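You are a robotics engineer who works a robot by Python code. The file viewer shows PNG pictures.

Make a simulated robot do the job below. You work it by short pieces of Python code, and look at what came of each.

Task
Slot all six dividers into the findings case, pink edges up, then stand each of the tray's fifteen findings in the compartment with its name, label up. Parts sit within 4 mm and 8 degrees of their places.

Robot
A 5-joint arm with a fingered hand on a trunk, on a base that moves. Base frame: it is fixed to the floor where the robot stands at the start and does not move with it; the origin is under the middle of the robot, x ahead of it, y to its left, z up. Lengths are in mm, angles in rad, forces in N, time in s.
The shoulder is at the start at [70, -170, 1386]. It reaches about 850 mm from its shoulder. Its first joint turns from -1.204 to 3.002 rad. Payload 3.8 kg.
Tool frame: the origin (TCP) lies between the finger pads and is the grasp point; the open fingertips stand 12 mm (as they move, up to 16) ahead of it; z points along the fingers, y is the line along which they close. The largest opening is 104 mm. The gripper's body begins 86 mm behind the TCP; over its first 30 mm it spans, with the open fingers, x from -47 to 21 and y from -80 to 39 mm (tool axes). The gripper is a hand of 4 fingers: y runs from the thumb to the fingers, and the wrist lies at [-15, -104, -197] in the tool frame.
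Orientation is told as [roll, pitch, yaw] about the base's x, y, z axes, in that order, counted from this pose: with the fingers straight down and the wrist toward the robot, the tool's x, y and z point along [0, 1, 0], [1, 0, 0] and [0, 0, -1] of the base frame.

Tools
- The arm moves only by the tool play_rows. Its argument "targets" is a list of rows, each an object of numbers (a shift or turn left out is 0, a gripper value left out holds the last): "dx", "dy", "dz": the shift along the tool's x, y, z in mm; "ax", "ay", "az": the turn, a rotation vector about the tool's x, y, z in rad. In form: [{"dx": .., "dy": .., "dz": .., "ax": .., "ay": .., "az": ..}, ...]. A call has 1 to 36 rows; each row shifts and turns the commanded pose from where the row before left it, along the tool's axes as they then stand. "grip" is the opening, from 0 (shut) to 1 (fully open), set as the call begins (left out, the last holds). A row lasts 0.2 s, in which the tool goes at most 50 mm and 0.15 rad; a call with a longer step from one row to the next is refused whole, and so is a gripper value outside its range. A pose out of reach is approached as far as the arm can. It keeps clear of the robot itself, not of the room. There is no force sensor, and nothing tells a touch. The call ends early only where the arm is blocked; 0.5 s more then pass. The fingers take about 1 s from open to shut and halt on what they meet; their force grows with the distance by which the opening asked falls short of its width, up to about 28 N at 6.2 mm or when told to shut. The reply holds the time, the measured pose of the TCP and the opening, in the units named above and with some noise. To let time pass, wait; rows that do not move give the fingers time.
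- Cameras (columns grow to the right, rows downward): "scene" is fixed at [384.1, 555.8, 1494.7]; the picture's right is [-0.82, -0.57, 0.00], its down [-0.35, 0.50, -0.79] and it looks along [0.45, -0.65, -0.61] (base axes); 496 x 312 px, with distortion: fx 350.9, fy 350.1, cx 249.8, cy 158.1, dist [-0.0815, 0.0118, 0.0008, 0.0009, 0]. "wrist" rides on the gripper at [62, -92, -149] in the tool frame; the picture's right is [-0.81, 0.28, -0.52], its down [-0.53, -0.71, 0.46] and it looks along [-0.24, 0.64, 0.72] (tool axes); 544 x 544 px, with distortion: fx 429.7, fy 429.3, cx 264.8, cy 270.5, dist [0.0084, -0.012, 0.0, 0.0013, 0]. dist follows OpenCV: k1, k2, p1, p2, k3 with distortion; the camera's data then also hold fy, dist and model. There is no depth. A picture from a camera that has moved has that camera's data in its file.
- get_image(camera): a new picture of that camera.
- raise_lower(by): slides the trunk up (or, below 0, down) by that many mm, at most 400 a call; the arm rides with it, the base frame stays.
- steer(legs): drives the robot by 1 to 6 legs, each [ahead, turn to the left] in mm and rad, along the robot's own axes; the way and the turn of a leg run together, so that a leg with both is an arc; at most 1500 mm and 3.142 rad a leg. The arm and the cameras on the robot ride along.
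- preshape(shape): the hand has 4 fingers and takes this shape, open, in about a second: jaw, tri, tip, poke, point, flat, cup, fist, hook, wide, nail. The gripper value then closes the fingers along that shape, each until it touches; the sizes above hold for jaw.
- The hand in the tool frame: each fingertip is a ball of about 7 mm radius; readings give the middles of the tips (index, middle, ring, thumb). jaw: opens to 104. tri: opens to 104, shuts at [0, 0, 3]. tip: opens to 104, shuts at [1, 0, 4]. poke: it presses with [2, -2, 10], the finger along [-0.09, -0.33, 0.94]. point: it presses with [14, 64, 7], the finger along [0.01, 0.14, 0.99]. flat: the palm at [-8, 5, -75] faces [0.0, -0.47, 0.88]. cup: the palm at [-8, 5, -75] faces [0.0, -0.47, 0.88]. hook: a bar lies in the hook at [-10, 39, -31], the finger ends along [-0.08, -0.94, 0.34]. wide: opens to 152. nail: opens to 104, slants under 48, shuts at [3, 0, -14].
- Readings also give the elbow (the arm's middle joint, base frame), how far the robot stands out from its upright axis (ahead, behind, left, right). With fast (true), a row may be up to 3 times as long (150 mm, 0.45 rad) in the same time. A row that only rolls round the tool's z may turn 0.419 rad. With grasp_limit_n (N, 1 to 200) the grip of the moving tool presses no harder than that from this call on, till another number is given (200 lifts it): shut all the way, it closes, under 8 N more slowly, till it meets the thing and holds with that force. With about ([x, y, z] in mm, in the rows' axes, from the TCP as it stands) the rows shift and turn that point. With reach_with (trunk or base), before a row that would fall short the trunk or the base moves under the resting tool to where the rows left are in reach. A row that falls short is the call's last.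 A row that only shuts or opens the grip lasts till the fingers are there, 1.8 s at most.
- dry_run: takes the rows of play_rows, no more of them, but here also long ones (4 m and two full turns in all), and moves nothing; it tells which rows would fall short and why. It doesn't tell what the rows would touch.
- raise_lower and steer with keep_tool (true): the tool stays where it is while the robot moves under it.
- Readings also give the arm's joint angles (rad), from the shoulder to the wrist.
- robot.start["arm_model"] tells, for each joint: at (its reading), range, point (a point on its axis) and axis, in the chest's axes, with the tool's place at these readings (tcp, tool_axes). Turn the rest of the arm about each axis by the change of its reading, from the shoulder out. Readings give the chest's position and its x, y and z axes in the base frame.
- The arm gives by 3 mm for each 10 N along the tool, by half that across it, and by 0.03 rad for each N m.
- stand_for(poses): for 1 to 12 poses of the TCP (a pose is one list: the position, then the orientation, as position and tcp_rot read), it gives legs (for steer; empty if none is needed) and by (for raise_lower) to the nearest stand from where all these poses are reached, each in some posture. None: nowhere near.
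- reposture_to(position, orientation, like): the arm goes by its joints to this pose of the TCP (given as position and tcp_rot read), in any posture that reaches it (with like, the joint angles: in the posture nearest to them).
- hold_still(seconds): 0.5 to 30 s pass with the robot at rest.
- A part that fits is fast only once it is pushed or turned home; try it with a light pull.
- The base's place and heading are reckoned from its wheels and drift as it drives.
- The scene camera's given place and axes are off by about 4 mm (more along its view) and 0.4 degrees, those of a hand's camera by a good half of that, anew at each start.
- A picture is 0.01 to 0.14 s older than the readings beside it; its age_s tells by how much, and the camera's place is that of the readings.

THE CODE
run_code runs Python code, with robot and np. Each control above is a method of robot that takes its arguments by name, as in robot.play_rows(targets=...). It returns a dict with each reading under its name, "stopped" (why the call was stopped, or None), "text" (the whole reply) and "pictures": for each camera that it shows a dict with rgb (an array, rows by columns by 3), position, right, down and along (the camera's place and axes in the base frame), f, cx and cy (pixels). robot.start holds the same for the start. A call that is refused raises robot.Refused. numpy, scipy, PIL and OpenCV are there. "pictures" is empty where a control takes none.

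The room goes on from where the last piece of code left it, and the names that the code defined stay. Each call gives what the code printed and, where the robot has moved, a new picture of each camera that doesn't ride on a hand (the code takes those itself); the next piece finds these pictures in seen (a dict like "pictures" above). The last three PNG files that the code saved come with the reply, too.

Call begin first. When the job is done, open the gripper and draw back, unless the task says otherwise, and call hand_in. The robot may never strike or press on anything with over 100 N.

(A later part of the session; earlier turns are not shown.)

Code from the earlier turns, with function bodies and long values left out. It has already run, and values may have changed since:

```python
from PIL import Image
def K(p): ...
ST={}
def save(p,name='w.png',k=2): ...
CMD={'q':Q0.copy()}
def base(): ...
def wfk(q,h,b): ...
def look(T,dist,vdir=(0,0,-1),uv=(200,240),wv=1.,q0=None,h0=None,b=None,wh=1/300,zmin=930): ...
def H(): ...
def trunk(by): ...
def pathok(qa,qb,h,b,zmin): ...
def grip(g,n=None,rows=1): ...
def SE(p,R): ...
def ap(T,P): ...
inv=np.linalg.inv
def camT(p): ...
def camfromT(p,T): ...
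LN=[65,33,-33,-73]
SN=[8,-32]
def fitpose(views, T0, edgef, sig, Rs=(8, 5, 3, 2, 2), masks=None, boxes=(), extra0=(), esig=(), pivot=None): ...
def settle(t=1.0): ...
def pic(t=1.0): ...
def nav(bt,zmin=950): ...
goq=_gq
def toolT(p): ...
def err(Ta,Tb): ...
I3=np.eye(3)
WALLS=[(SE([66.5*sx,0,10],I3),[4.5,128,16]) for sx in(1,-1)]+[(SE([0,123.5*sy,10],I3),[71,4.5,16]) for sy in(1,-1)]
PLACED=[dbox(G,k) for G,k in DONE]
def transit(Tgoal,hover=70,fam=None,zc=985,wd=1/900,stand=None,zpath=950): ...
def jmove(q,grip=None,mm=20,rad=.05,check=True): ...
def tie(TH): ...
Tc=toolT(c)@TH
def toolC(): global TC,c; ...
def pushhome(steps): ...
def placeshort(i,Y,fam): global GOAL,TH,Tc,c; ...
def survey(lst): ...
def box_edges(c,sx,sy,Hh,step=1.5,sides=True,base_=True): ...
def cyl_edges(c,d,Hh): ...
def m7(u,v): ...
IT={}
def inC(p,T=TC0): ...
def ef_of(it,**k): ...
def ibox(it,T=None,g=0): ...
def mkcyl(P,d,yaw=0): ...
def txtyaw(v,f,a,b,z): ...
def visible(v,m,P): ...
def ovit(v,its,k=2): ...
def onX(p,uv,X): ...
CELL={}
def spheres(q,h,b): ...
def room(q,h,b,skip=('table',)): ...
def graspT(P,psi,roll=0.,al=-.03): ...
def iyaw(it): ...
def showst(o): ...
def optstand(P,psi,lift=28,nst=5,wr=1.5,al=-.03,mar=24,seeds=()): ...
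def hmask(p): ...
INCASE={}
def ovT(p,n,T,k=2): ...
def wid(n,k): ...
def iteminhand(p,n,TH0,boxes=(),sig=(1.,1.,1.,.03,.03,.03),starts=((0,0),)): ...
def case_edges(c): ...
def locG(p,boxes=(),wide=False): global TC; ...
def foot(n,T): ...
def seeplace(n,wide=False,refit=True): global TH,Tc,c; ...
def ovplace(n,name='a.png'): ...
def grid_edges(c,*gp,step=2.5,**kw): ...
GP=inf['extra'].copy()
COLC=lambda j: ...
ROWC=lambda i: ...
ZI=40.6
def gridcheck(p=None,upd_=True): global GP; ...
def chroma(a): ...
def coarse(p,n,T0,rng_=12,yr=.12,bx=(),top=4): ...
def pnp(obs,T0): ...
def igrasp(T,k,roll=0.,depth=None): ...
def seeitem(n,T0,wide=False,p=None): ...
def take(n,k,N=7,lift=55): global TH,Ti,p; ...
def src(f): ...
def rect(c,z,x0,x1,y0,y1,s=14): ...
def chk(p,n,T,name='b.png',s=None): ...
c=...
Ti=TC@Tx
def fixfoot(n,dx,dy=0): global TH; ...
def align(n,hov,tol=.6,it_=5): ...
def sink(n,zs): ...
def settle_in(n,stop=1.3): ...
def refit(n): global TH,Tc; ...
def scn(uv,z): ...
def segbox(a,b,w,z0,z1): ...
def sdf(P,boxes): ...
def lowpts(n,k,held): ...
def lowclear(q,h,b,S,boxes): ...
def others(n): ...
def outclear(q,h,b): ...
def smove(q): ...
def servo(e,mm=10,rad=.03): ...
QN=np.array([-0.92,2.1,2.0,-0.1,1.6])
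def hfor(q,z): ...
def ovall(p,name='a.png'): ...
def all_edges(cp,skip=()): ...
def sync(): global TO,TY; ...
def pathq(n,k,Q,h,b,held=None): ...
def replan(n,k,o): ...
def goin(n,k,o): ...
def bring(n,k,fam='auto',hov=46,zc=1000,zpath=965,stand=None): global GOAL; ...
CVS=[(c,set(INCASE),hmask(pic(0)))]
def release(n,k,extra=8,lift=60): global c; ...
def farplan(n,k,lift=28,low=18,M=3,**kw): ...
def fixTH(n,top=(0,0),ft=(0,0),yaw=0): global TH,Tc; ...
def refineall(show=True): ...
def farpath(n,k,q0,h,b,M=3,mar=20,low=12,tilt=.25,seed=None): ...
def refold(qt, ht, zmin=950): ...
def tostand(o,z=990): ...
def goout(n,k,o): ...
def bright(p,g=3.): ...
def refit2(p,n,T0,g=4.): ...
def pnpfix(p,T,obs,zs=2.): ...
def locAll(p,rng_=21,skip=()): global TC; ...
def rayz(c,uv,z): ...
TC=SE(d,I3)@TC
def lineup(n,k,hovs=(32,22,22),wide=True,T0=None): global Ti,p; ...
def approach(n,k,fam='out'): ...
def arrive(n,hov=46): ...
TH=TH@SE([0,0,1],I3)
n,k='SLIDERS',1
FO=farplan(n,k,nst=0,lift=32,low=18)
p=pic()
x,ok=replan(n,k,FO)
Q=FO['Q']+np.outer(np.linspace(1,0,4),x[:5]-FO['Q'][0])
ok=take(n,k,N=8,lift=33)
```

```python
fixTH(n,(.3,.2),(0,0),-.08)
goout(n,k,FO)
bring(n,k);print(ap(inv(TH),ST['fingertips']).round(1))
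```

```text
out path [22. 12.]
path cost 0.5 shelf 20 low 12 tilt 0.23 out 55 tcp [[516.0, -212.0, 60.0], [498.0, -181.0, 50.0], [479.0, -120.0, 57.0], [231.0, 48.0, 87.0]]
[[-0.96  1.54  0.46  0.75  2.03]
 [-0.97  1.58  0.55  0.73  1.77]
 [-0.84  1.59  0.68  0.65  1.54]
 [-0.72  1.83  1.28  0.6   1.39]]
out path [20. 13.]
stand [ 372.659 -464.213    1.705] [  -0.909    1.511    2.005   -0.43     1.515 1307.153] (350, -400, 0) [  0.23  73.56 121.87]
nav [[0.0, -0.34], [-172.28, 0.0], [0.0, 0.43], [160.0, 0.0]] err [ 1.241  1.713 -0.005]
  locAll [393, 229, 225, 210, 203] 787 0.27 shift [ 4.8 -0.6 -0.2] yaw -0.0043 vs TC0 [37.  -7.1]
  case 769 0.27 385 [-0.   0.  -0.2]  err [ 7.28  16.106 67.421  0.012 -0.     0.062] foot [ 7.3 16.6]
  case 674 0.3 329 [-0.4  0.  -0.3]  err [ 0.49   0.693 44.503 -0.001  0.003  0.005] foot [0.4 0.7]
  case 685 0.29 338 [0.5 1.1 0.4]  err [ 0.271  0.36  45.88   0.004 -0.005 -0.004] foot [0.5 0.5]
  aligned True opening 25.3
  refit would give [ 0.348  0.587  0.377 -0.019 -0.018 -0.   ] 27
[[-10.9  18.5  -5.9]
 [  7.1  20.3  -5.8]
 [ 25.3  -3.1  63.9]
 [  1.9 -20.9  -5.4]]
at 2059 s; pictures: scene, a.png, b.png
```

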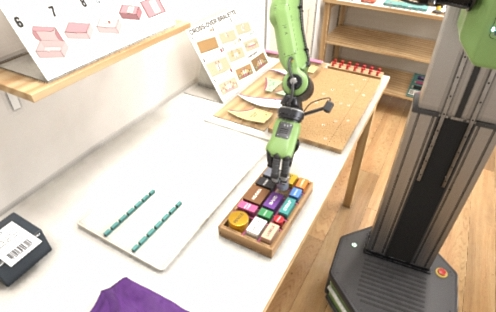

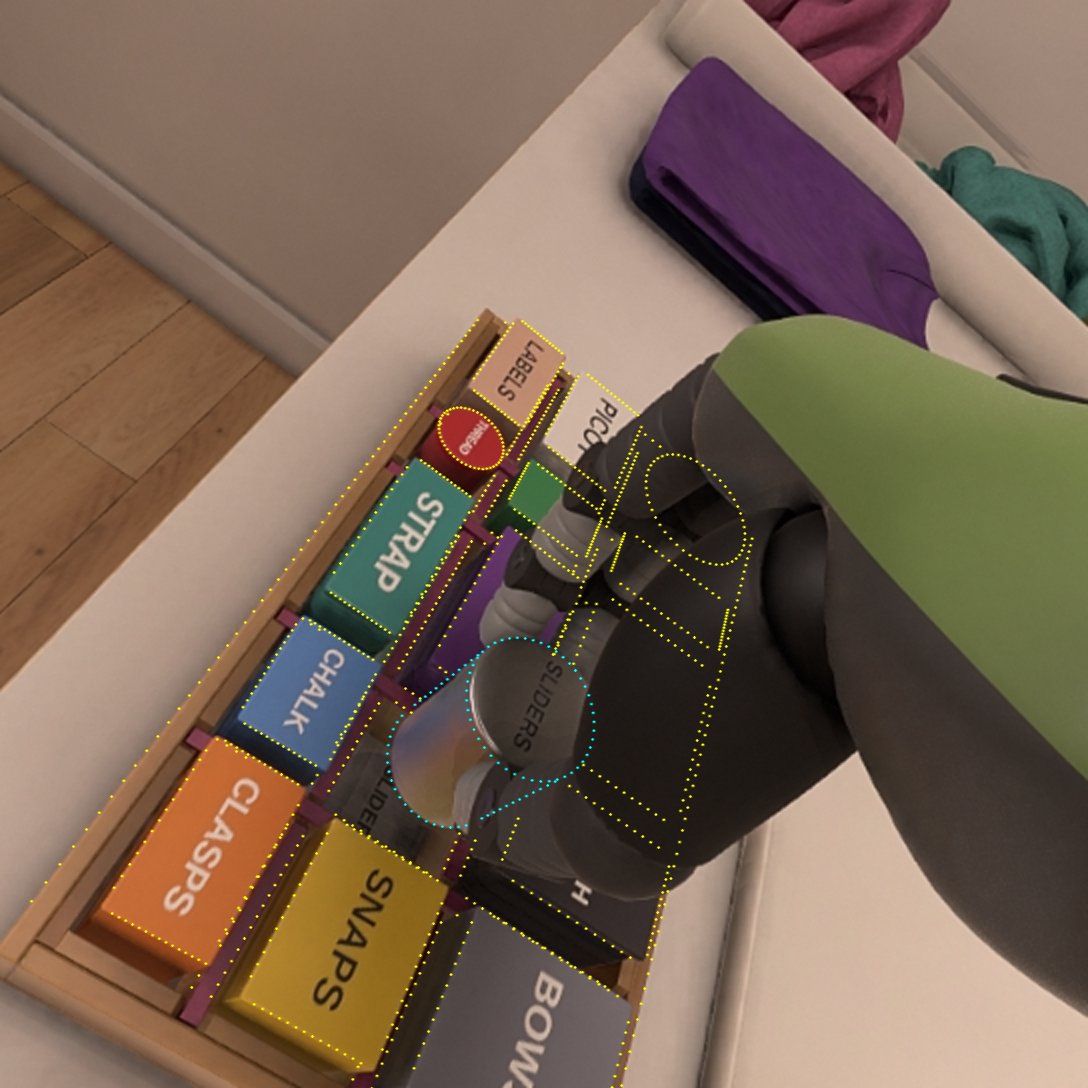

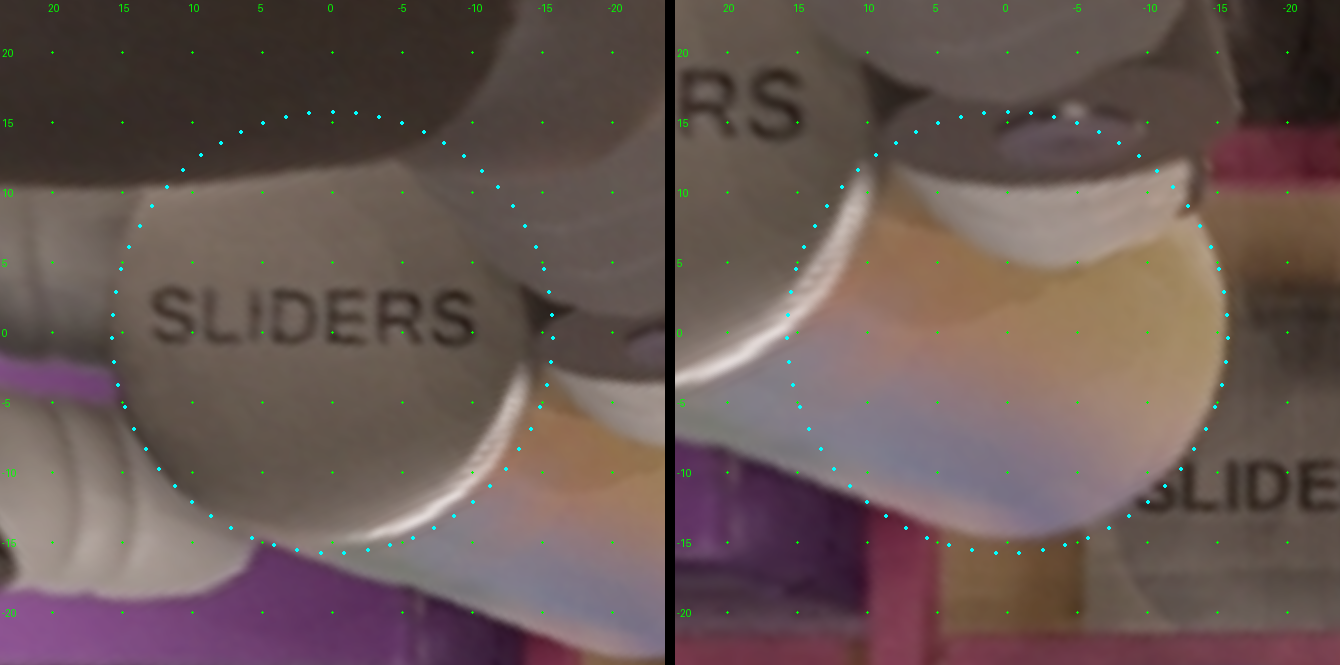

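```python
fixTH(n,(.7,.9),(.8,0));align(n,44)
ok=settle_in(n,19);print(ok)
if ok: ok=sink(n,[16.5])
print(ok,ap(toolT(c),ST['fingertips']).round(1));chk(bright(c,1.5),n,Tc,'b.png')
```

```text
case 663 0.3 331 [-0.4  0.6  0.4]  err [ 0.753 -0.014 44.137 -0.005  0.     0.004] foot [0.7 0.2]
  case 655 0.3 325 [-1.  -1.8  0.7]  err [ 1.042  0.345 43.582  0.002  0.005 -0.005] foot [0.8 0.4]
  case 668 0.31 337 [0.8 0.7 0.1]  err [ 0.222 -0.208 44.486 -0.002 -0.007  0.004] foot [0.5 0.3]
  case 670 0.29 337 [0.  0.  0.1]  err [ 0.195 -0.221 44.483 -0.002 -0.007  0.004] foot [0.5 0.3]
  case 624 0.3 320 [-0.7 -0.1  0.3]  err [ 0.265 -0.4   30.858 -0.002 -0.004  0.004] foot [0.4 0.5]
  case 634 0.28 320 [ 0.5 -0.9  0.9]  err [ 0.183  0.015 22.851 -0.002 -0.007  0.004] foot [0.5 0.1]
  case 619 0.29 315 [ 0.   0.8 -0.1]  err [ 0.034 -0.503 19.197 -0.001 -0.006  0.004] foot [0.3 0.5]
True
  case 622 0.29 309 [-0.3  0.1  0.9]  err [ 0.488 -0.706 16.626 -0.001 -0.007  0.004] foot [0.8 0.7]
True [[-24.3 -37.6  51.5]
 [ -5.8 -34.1  52.8]
 [ 12.6 -59.3 121.1]
 [-11.9 -75.3  51.5]]
at 2074 s; pictures: scene, a.png, b.png
```

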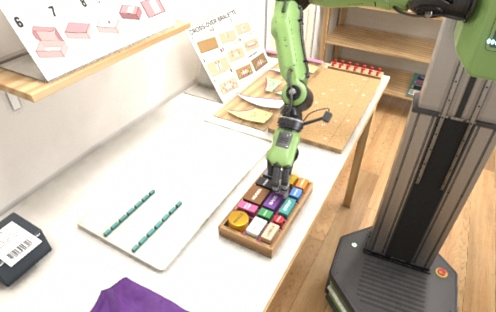

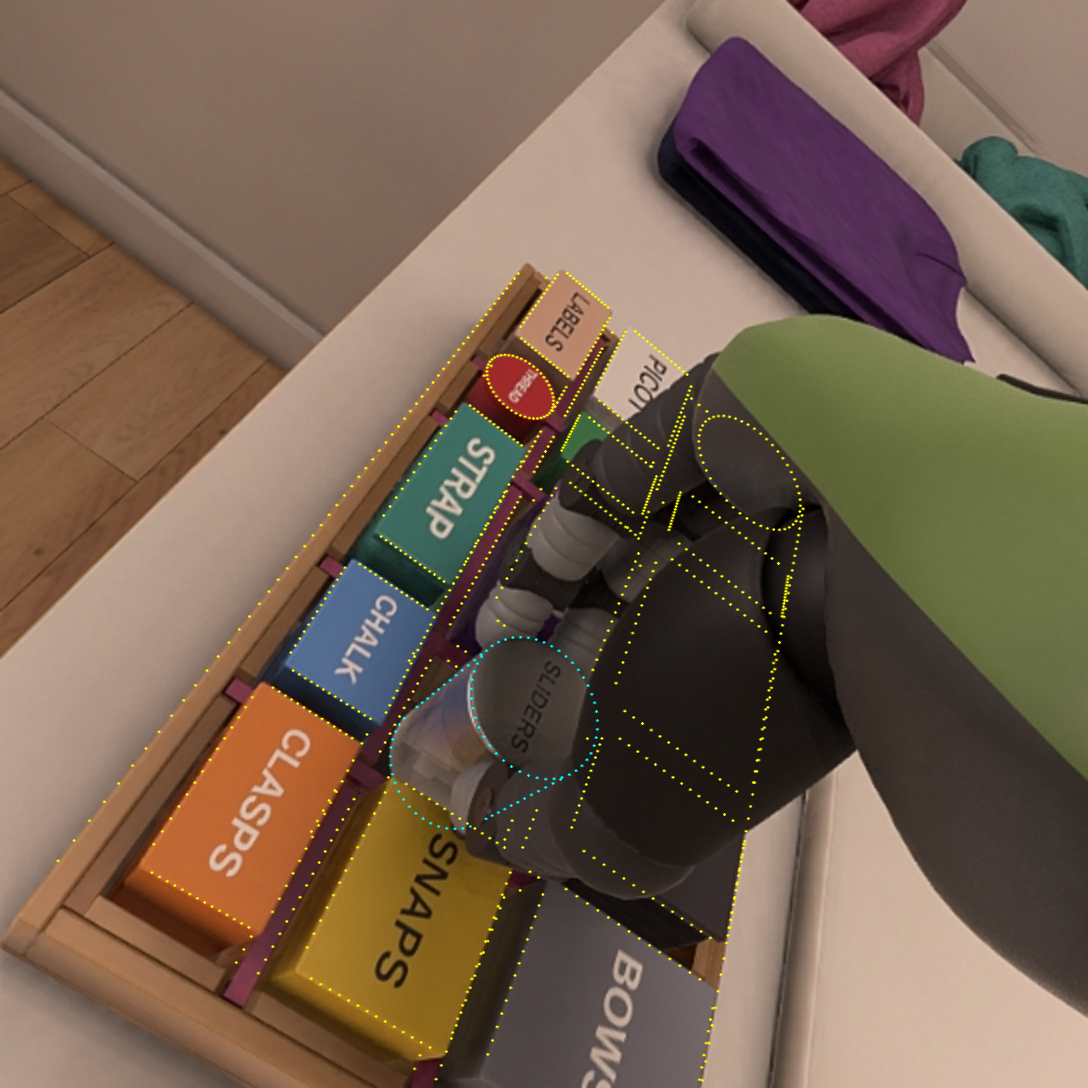

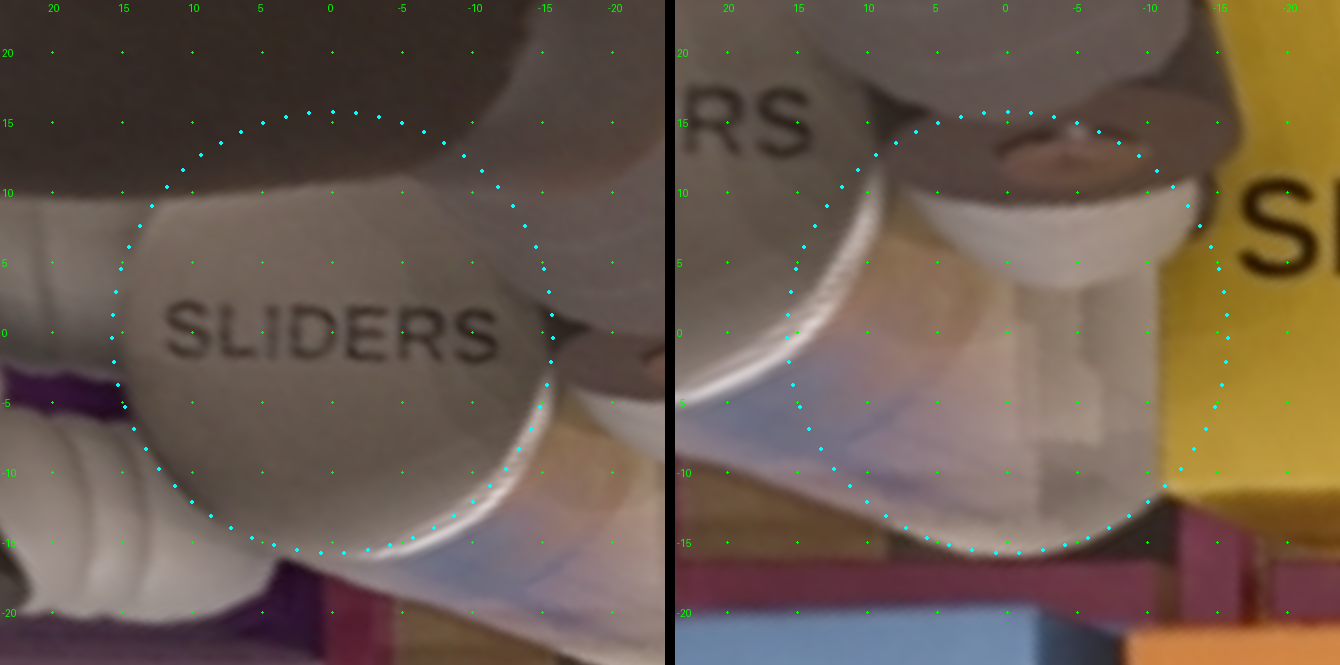

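```python
release(n,k,extra=3,lift=50);chk(bright(c,1.5),n,IT[n]['T'],'c.png')
```

```text
placed SLIDERS case 760 0.28 item 59 0.27 free [-0.773 -0.883  0.321 -0.002  0.002  0.   ] seated [-0.719 -0.727  0.008 -0.    -0.    -0.   ]
at 2079 s; pictures: scene, b.png, c.png
```

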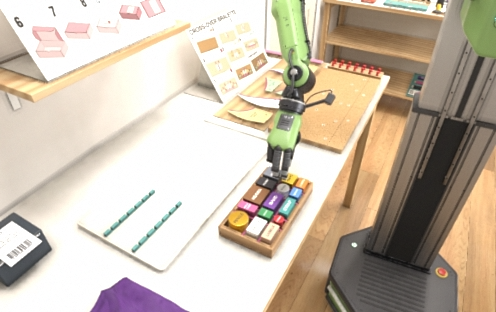

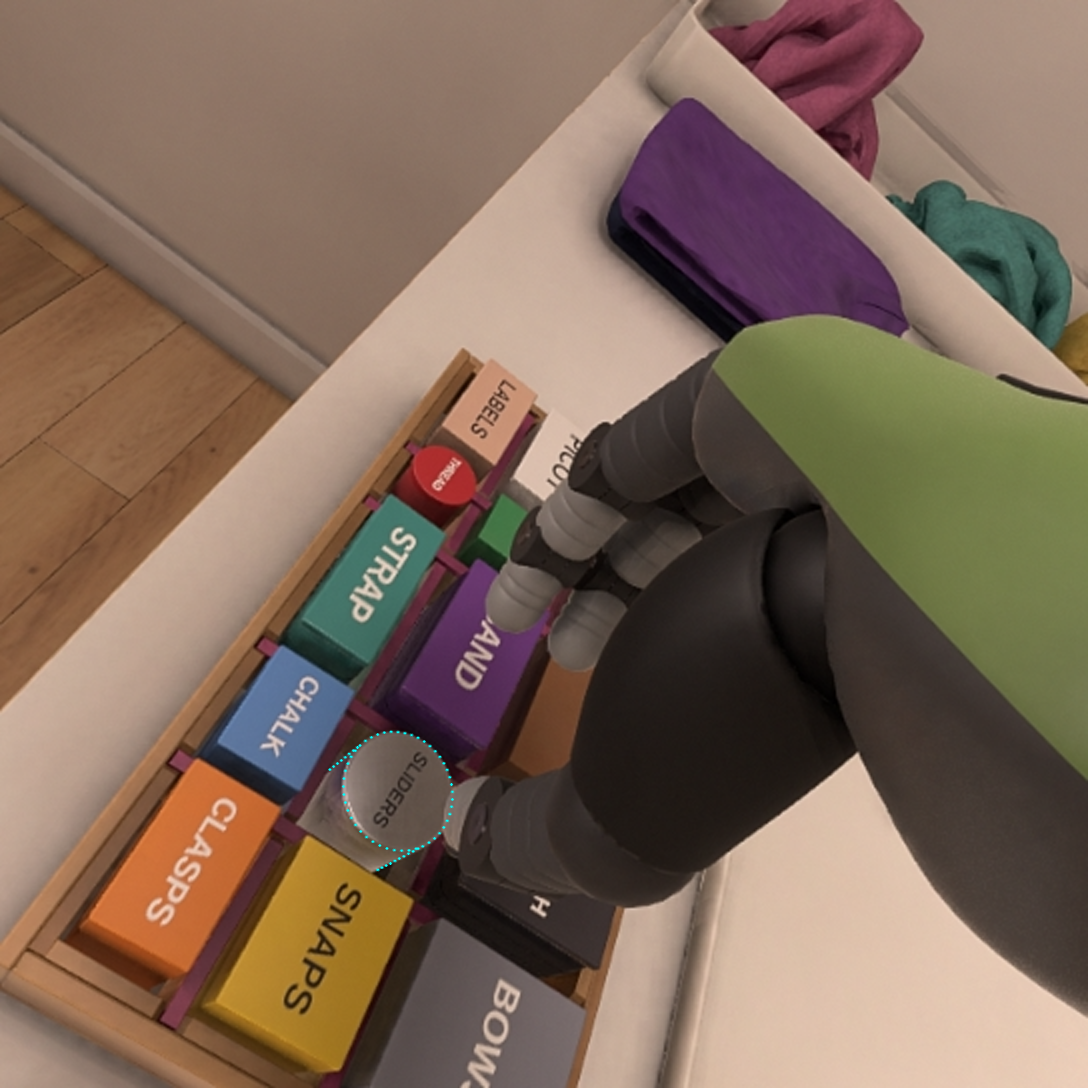

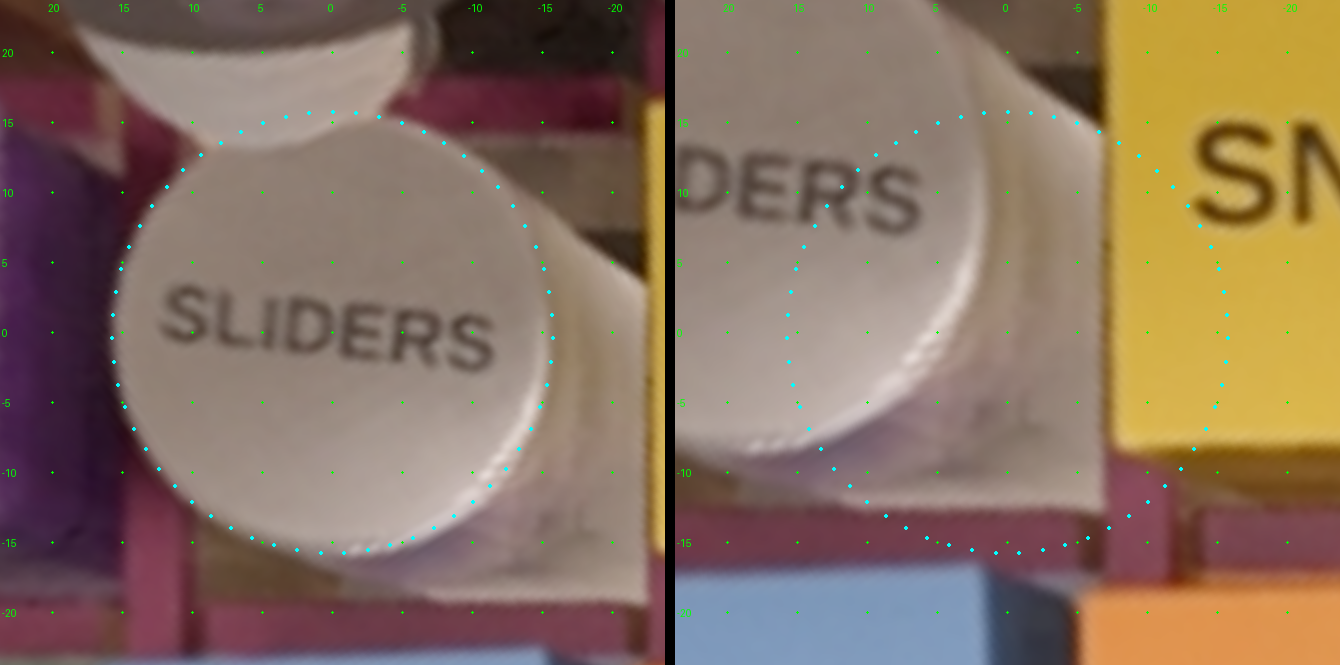

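```python
trunk(min(60,1484-H()));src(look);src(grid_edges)
print(base(),CMD['q'],H())
```

```text
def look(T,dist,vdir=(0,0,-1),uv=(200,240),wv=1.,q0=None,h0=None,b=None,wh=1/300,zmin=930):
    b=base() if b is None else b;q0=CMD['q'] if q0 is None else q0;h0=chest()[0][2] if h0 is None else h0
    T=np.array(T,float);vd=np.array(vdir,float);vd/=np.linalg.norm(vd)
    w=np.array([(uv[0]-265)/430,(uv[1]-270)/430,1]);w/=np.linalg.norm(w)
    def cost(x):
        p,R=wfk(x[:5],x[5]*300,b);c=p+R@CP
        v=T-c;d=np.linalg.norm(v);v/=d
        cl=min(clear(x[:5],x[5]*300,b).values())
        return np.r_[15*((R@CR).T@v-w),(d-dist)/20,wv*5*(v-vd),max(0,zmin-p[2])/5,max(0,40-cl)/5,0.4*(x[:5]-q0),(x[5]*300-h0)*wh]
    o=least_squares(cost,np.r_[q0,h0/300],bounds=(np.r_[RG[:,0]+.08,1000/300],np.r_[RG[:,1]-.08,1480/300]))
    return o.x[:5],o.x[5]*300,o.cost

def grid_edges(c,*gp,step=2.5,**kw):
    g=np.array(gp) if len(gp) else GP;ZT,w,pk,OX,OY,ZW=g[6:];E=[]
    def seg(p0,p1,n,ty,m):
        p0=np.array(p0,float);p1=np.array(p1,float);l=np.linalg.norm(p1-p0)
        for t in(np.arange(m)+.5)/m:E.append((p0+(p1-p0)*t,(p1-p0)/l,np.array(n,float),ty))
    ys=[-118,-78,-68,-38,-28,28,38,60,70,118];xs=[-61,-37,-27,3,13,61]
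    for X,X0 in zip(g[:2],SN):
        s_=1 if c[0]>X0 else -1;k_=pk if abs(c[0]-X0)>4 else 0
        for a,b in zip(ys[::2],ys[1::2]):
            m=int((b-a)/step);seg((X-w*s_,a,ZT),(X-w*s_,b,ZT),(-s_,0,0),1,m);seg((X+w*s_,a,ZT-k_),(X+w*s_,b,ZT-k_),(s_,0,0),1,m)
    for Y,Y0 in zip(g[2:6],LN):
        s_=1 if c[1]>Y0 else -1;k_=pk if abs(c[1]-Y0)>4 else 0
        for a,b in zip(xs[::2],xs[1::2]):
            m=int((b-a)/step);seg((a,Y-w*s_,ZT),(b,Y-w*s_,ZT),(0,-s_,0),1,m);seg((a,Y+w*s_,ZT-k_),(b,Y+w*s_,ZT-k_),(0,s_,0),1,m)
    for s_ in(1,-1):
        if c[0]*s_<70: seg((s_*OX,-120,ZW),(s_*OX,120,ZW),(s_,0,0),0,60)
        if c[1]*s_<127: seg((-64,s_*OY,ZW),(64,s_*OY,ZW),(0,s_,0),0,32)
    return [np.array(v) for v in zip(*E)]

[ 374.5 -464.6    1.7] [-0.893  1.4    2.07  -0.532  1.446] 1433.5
at 2080 s; pictures: scene
```

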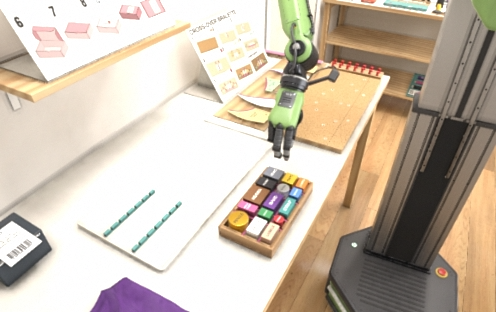

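```python
FIN=[]
for tgt,dist,vd in [((0,0,35),330,(0,0,-1)),((0,-60,35),230,(0,0,-1)),((0,65,35),230,(0,0,-1)),((0,0,35),320,(.35,.3,-1)),((0,0,35),320,(-.35,.3,-1))]:
    q,h,cost=look(ap(TC,tgt),dist,vd,uv=(175,205),zmin=950)
    cl,zl=pathok(CMD['q'],q,max(h,H()),base(),0);print(q.round(2),round(h),round(cost,2),round(cl),round(zl))
    if cl<45:continue
    goq(q,h,zmin=935,cmin=40);p=pic();locAll(p,9);c,inf=locG(p);print('  ',inf['n'],round(inf['med'],2),c['position'].round());FIN.append((c,hmask(p)))
rect(FIN[0][0],41,-80,80,-138,138,5).save('a.png');save(FIN[0][0],'b.png')
```

```text
[-1.07  1.36  2.03 -0.47  2.92] 1448 3.11 126 976
  locAll [645, 365, 334, 320, 277] 1026 0.22 shift [-0.5 -0.   0.3] yaw 0.0022 vs TC0 [35.9 -6.3]
   1021 0.22 [  -5. -130.  335.]
[-1.07  1.23  1.98 -0.38  2.92] 1434 7.52 107 960
  locAll [696, 693, 385, 365, 287] 1173 0.23 shift [ 0.2 -0.3 -1. ] yaw -0.004 vs TC0 [36.1 -6.6]
   1164 0.23 [  12. -156.  305.]
[-1.07  1.86  1.46  0.48  2.92] 1343 8.06 94 947
rows refused, reposture
  locAll [552, 315, 314, 258, 246] 949 0.26 shift [1.  0.3 0.1] yaw 0.0048 vs TC0 [37.2 -6.2]
   938 0.26 [ 68. -18. 301.]
[-1.07  1.45  2.33 -0.99  2.92] 1379 0.86 84 929
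  locAll [613, 613, 313, 299, 285] 1004 0.23 shift [-0.8 -0.3 -0. ] yaw -0.0022 vs TC0 [36.4 -6.6]
   993 0.23 [ -90. -147.  310.]
[-1.07  1.38  1.58  0.34  2.92] 1425 0.85 96 951
  locAll [571, 570, 570, 272, 258] 937 0.24 shift [-0.5 -1.2 -0.6] yaw 0.0009 vs TC0 [35.9 -7.8]
   934 0.24 [  91. -152.  302.]
at 2106 s; pictures: scene, a.png, b.png
```

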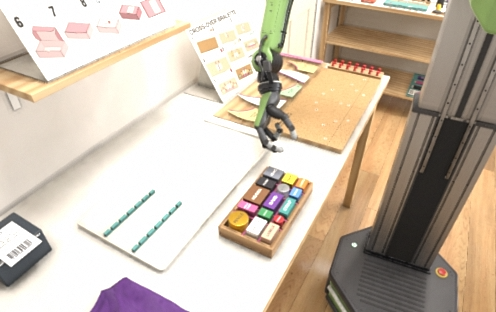

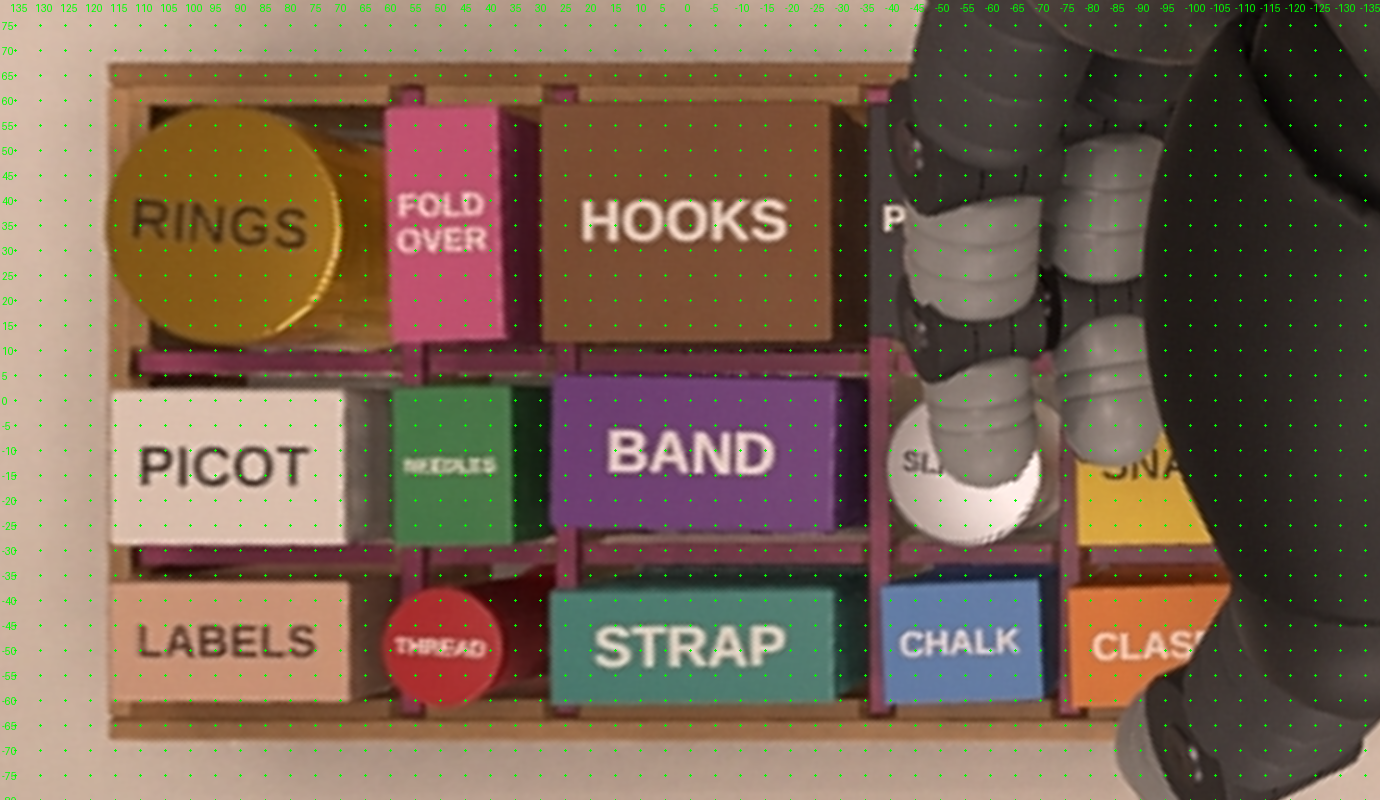

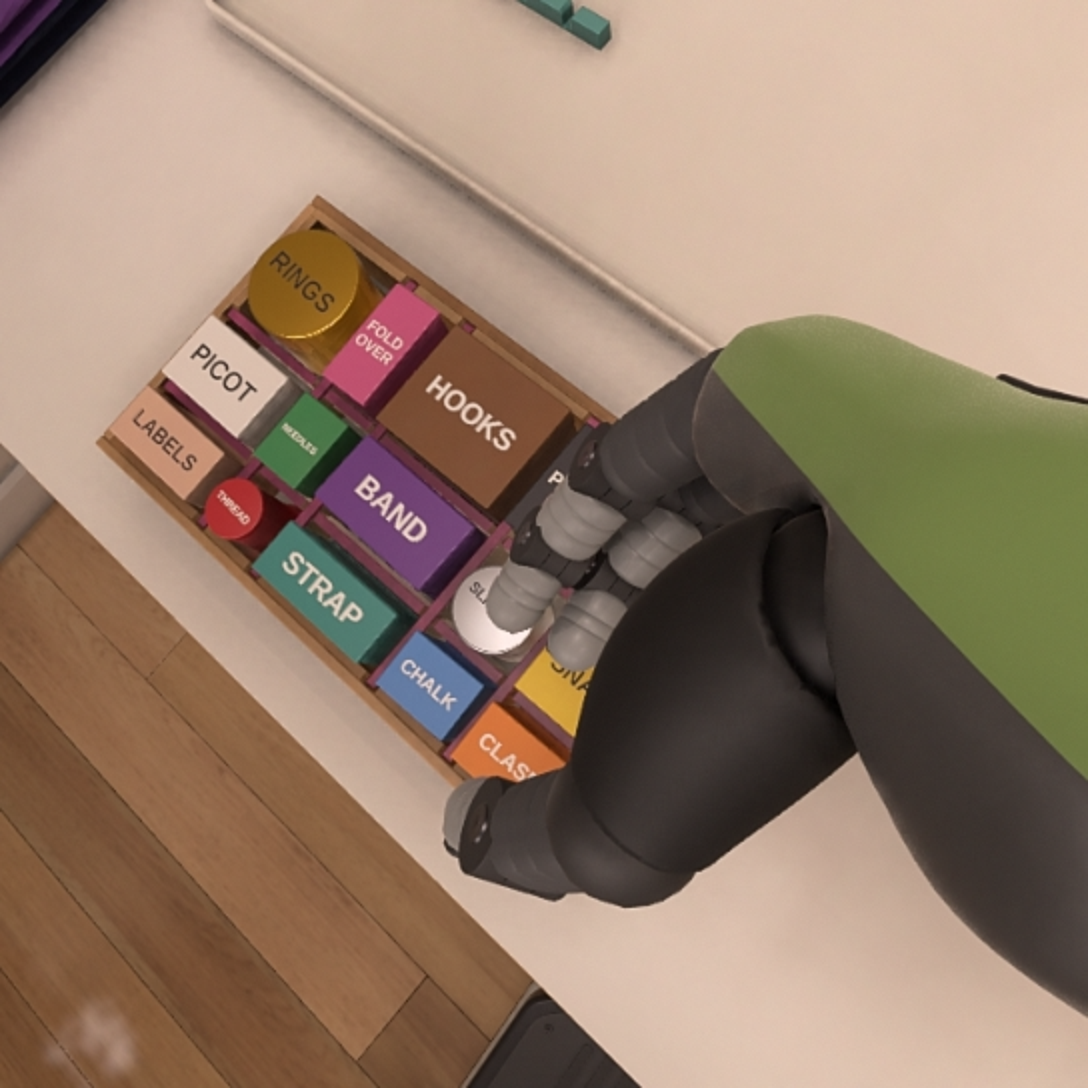

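```python
for m in INCASE:
    it=IT[m];vs=FIN+[(v[0],v[2]) for v in CVS[-2:] if m in v[1]];bx=WALLS+PLACED+[ibox(IT[j]) for j in INCASE if j!=m]
    def ef_(cp,it=it):
        P,Tn,N,ty=ef_of(it)(cp);k_=P[:,2]>-.01;return [P[k_],Tn[k_],N[k_],ty[k_]]
    T,inf=fitpose([v[0] for v in vs],it['T'],ef_,[2,2,2,.04,.04,1e-4 if it['cyl'] else .04],masks=[v[1] for v in vs],boxes=bx,Rs=(3,2,2))
    e=err(T,SE([*CELL[m],ZI],I3));print('%-8s n=%3d med %.2f  dxyz %s mm  tilt/yaw %s deg'%(m,inf['n'],inf['med'],e[:3].round(1),np.degrees(e[3:]).round(1)))
ib=[ibox(IT[j],g=.5) for j in INCASE]
T,inf=fitpose([v[0] for v in FIN],np.eye(4),grid_edges,[1e-3]*3+[1e-6,1e-6,1e-3],masks=[v[1] for v in FIN],boxes=ib,extra0=GP,esig=[.8]*6+[.6,.02,.02,.1,.1,.1],Rs=(3,2,2))
print('dividers',inf['n'],round(inf['med'],2),inf['extra'][:7].round(2),'nominal',SN,LN)
rect(FIN[1][0],41,-80,80,-138,138,5).save('a.png');rect(FIN[4][0],41,-80,80,-138,138,5).save('b.png')
```

```text
CLASPS   n=300 med 0.24  dxyz [-0.7  1.6  0.6] mm  tilt/yaw [0.9 1.2 1.7] deg
BOWS     n=101 med 0.17  dxyz [-0.6  0.5  1. ] mm  tilt/yaw [-0.1 -0.1 -0.3] deg
RINGS    n=267 med 0.18  dxyz [-1.1  0.5  0.2] mm  tilt/yaw [ 0.  -1.3  0. ] deg
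BAND     n=352 med 0.18  dxyz [ 1.6 -0.8  1.2] mm  tilt/yaw [-0.7 -0.4 -1.2] deg
SNAPS    n=181 med 0.17  dxyz [-0.3 -0.1  1. ] mm  tilt/yaw [ 0.9 -0.3  0.8] deg
LABELS   n=360 med 0.13  dxyz [-0.1 -1.2  0.8] mm  tilt/yaw [0.6 0.5 0. ] deg
PICOT    n=327 med 0.08  dxyz [-1.1 -0.7  0.5] mm  tilt/yaw [-0.6 -0.5  0. ] deg
STRAP    n=390 med 0.13  dxyz [-1.2 -0.3  0.7] mm  tilt/yaw [-0.4 -0.5  0.6] deg
HOOKS    n=276 med 0.11  dxyz [-0.3  0.5  1.5] mm  tilt/yaw [ 0.2 -0.7  0.1] deg
FOLD     n=291 med 0.08  dxyz [-0.5 -0.   0.5] mm  tilt/yaw [-1.1 -0.3  1.4] deg
THREAD   n=333 med 0.09  dxyz [-1.3  0.3  0.6] mm  tilt/yaw [ 1.8 -0.3 -0. ] deg
CHALK    n=392 med 0.20  dxyz [-0.1 -0.9  0.8] mm  tilt/yaw [1.  0.8 2.2] deg
PLUSH    n=198 med 0.14  dxyz [0.6 2.  0.3] mm  tilt/yaw [2.1 0.3 0.4] deg
NEEDLES  n=356 med 0.08  dxyz [-0.9 -1.7  0.6] mm  tilt/yaw [0.5 0.6 0.9] deg
SLIDERS  n=229 med 0.29  dxyz [-1.1 -1.3  0.7] mm  tilt/yaw [-3.2 -1.7 -0. ] deg
dividers 1433 0.08 [  8.2  -32.02  65.37  33.11 -32.89 -72.92  26.09] nominal [8, -32] [65, 33, -33, -73]
at 2106 s; pictures: a.png, b.png
```

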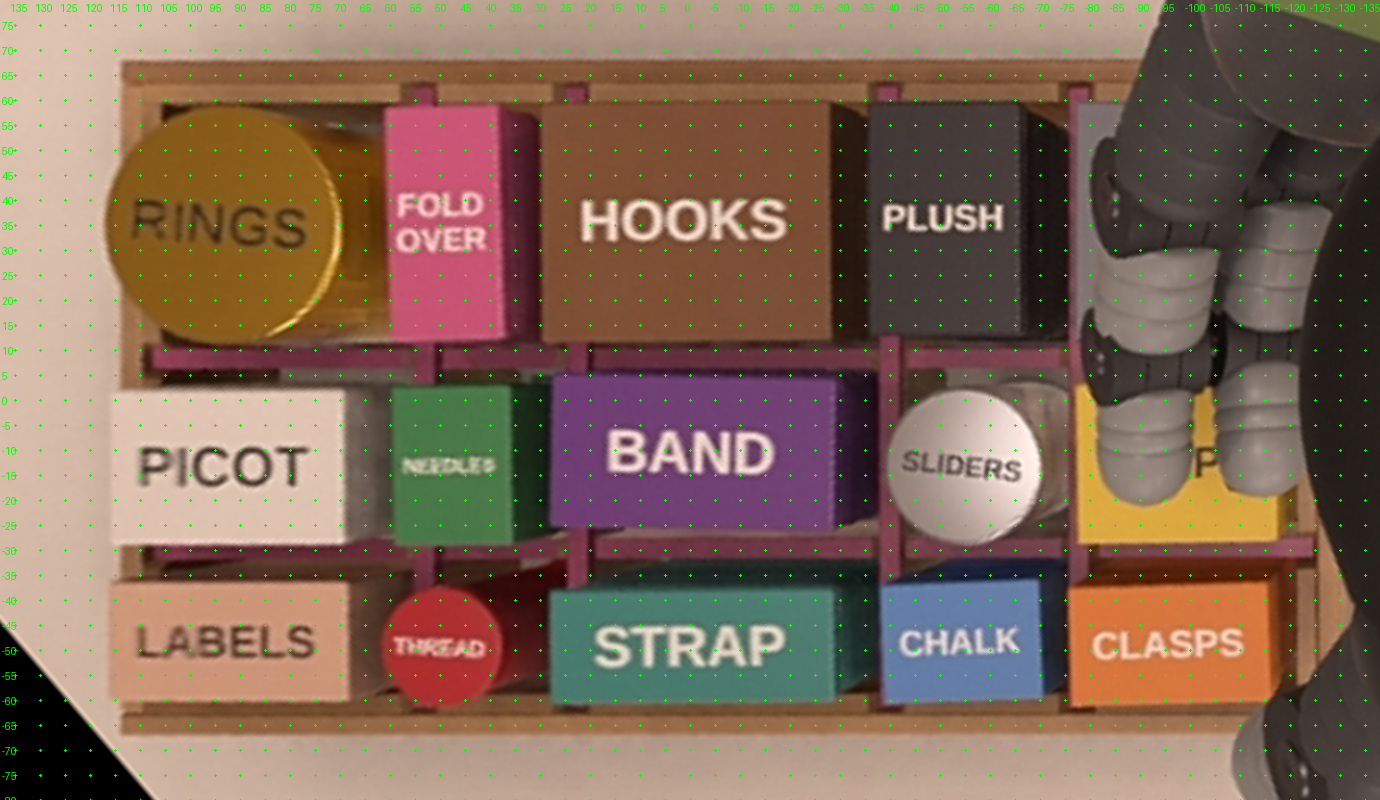

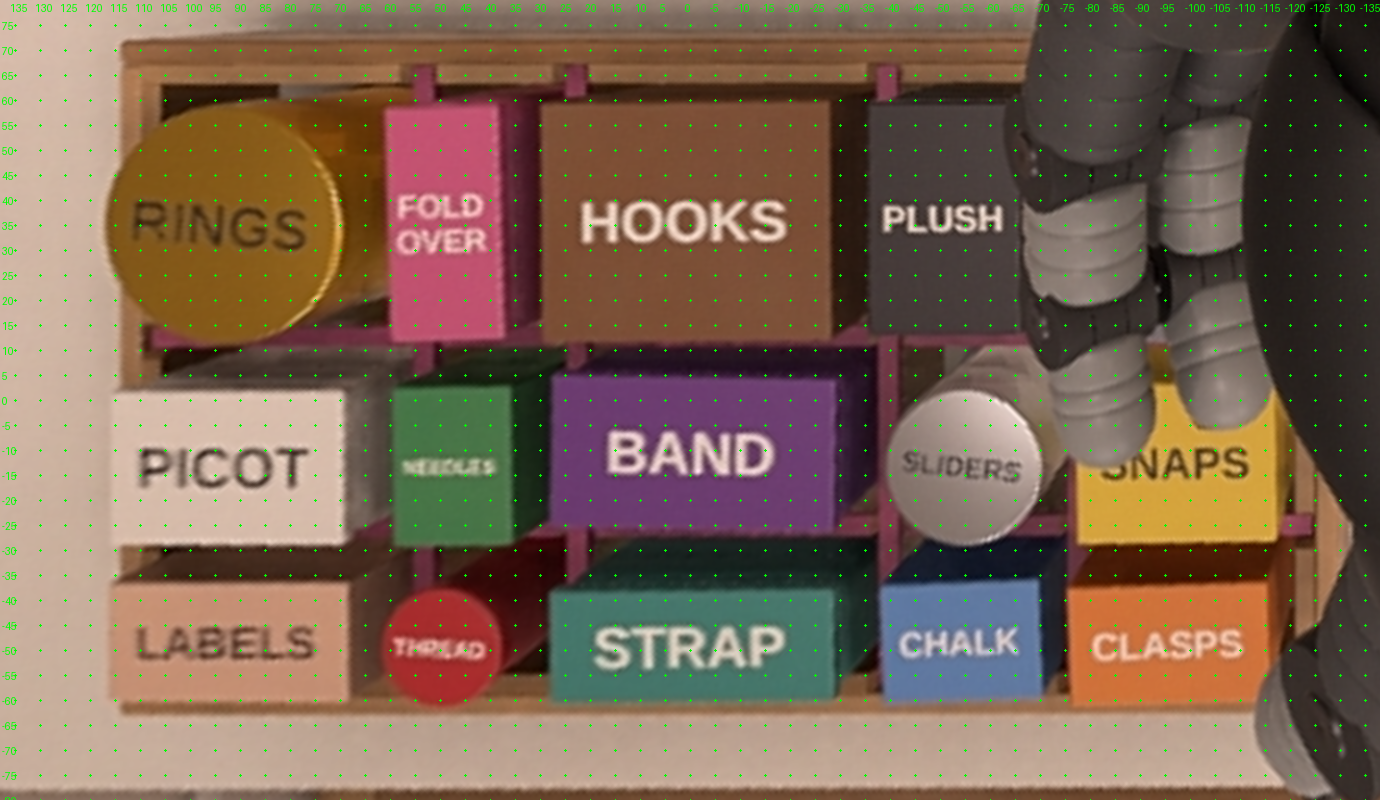

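```python
rf=refold(QN,hfor(QN,1050));print(rf)
for q in rf[0]:goq(q,rf[1],zmin=945,cmin=35)
grip(1.,rows=3)
nav(np.array([130.,-430.,1.45]))
settle(2.)
print(ST['position'],ST['opening'],base())
s=robot.get_image(camera='scene')['pictures']['scene']['rgb'];s0=robot.start['pictures']['scene']['rgb']
W=Image.new('RGB',(992,1248));W.paste(Image.fromarray(s0).resize((992,624),Image.LANCZOS),(0,0));W.paste(Image.fromarray(s).resize((992,624),Image.LANCZOS),(0,624));W.save('a.png')
```

```text
([array([-0.92,  2.1 ,  2.  , -0.1 ,  1.6 ])], 1427.2)
nav [[160.0, 0.0], [0.0, -1.19], [-256.53, 0.0], [0.0, 0.94]] err [ 3.7   -1.5    0.004]
[506.4, -56.9, 1057.8] 95.7 [ 133.4   -431.       1.453]
at 2127 s; pictures: scene, a.png
```

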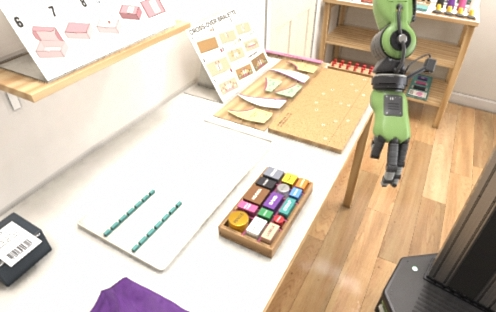

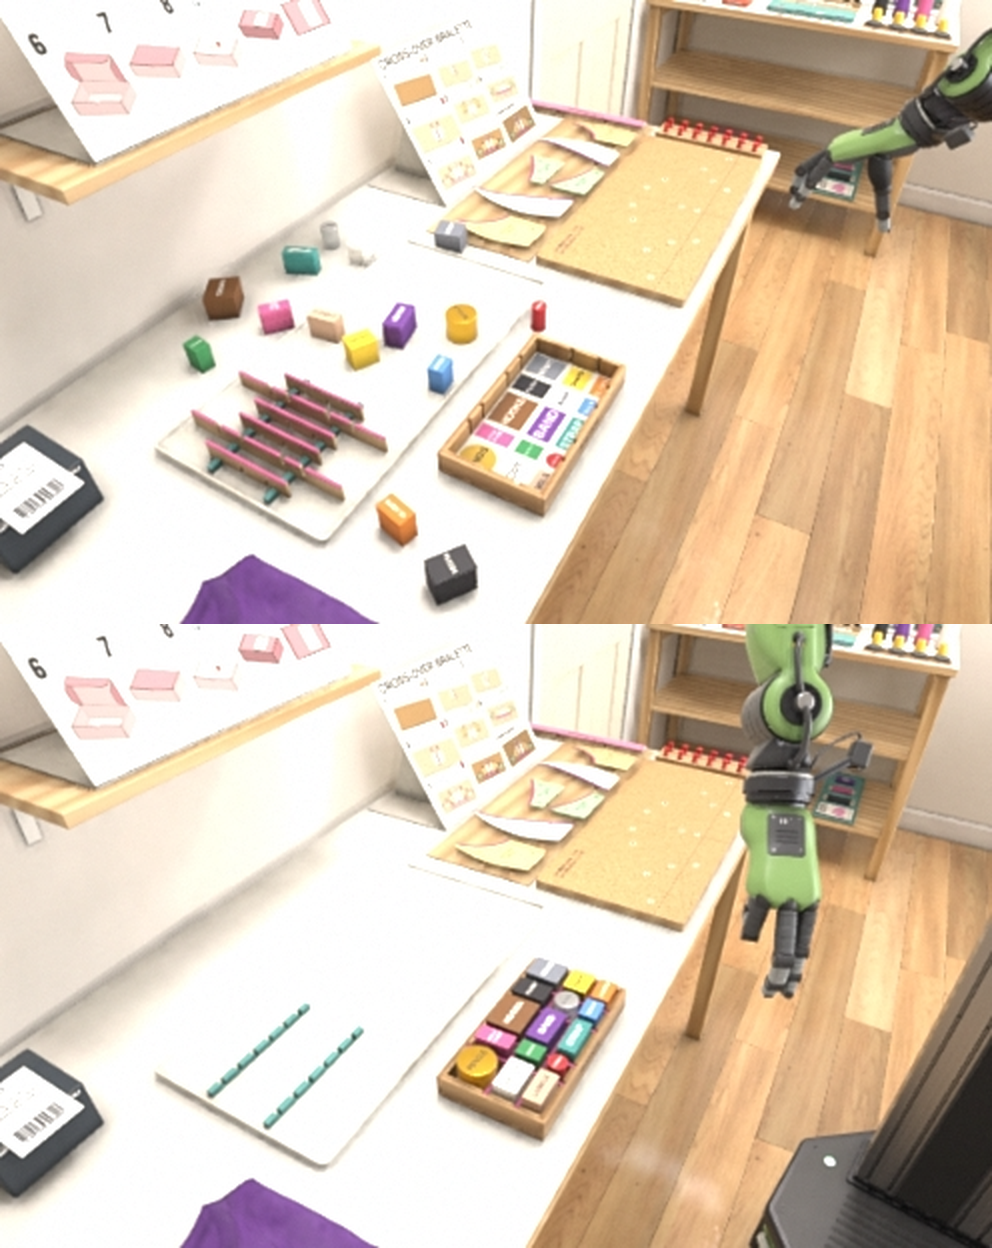

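Request:
hand_in()

```text
Handed in.
```

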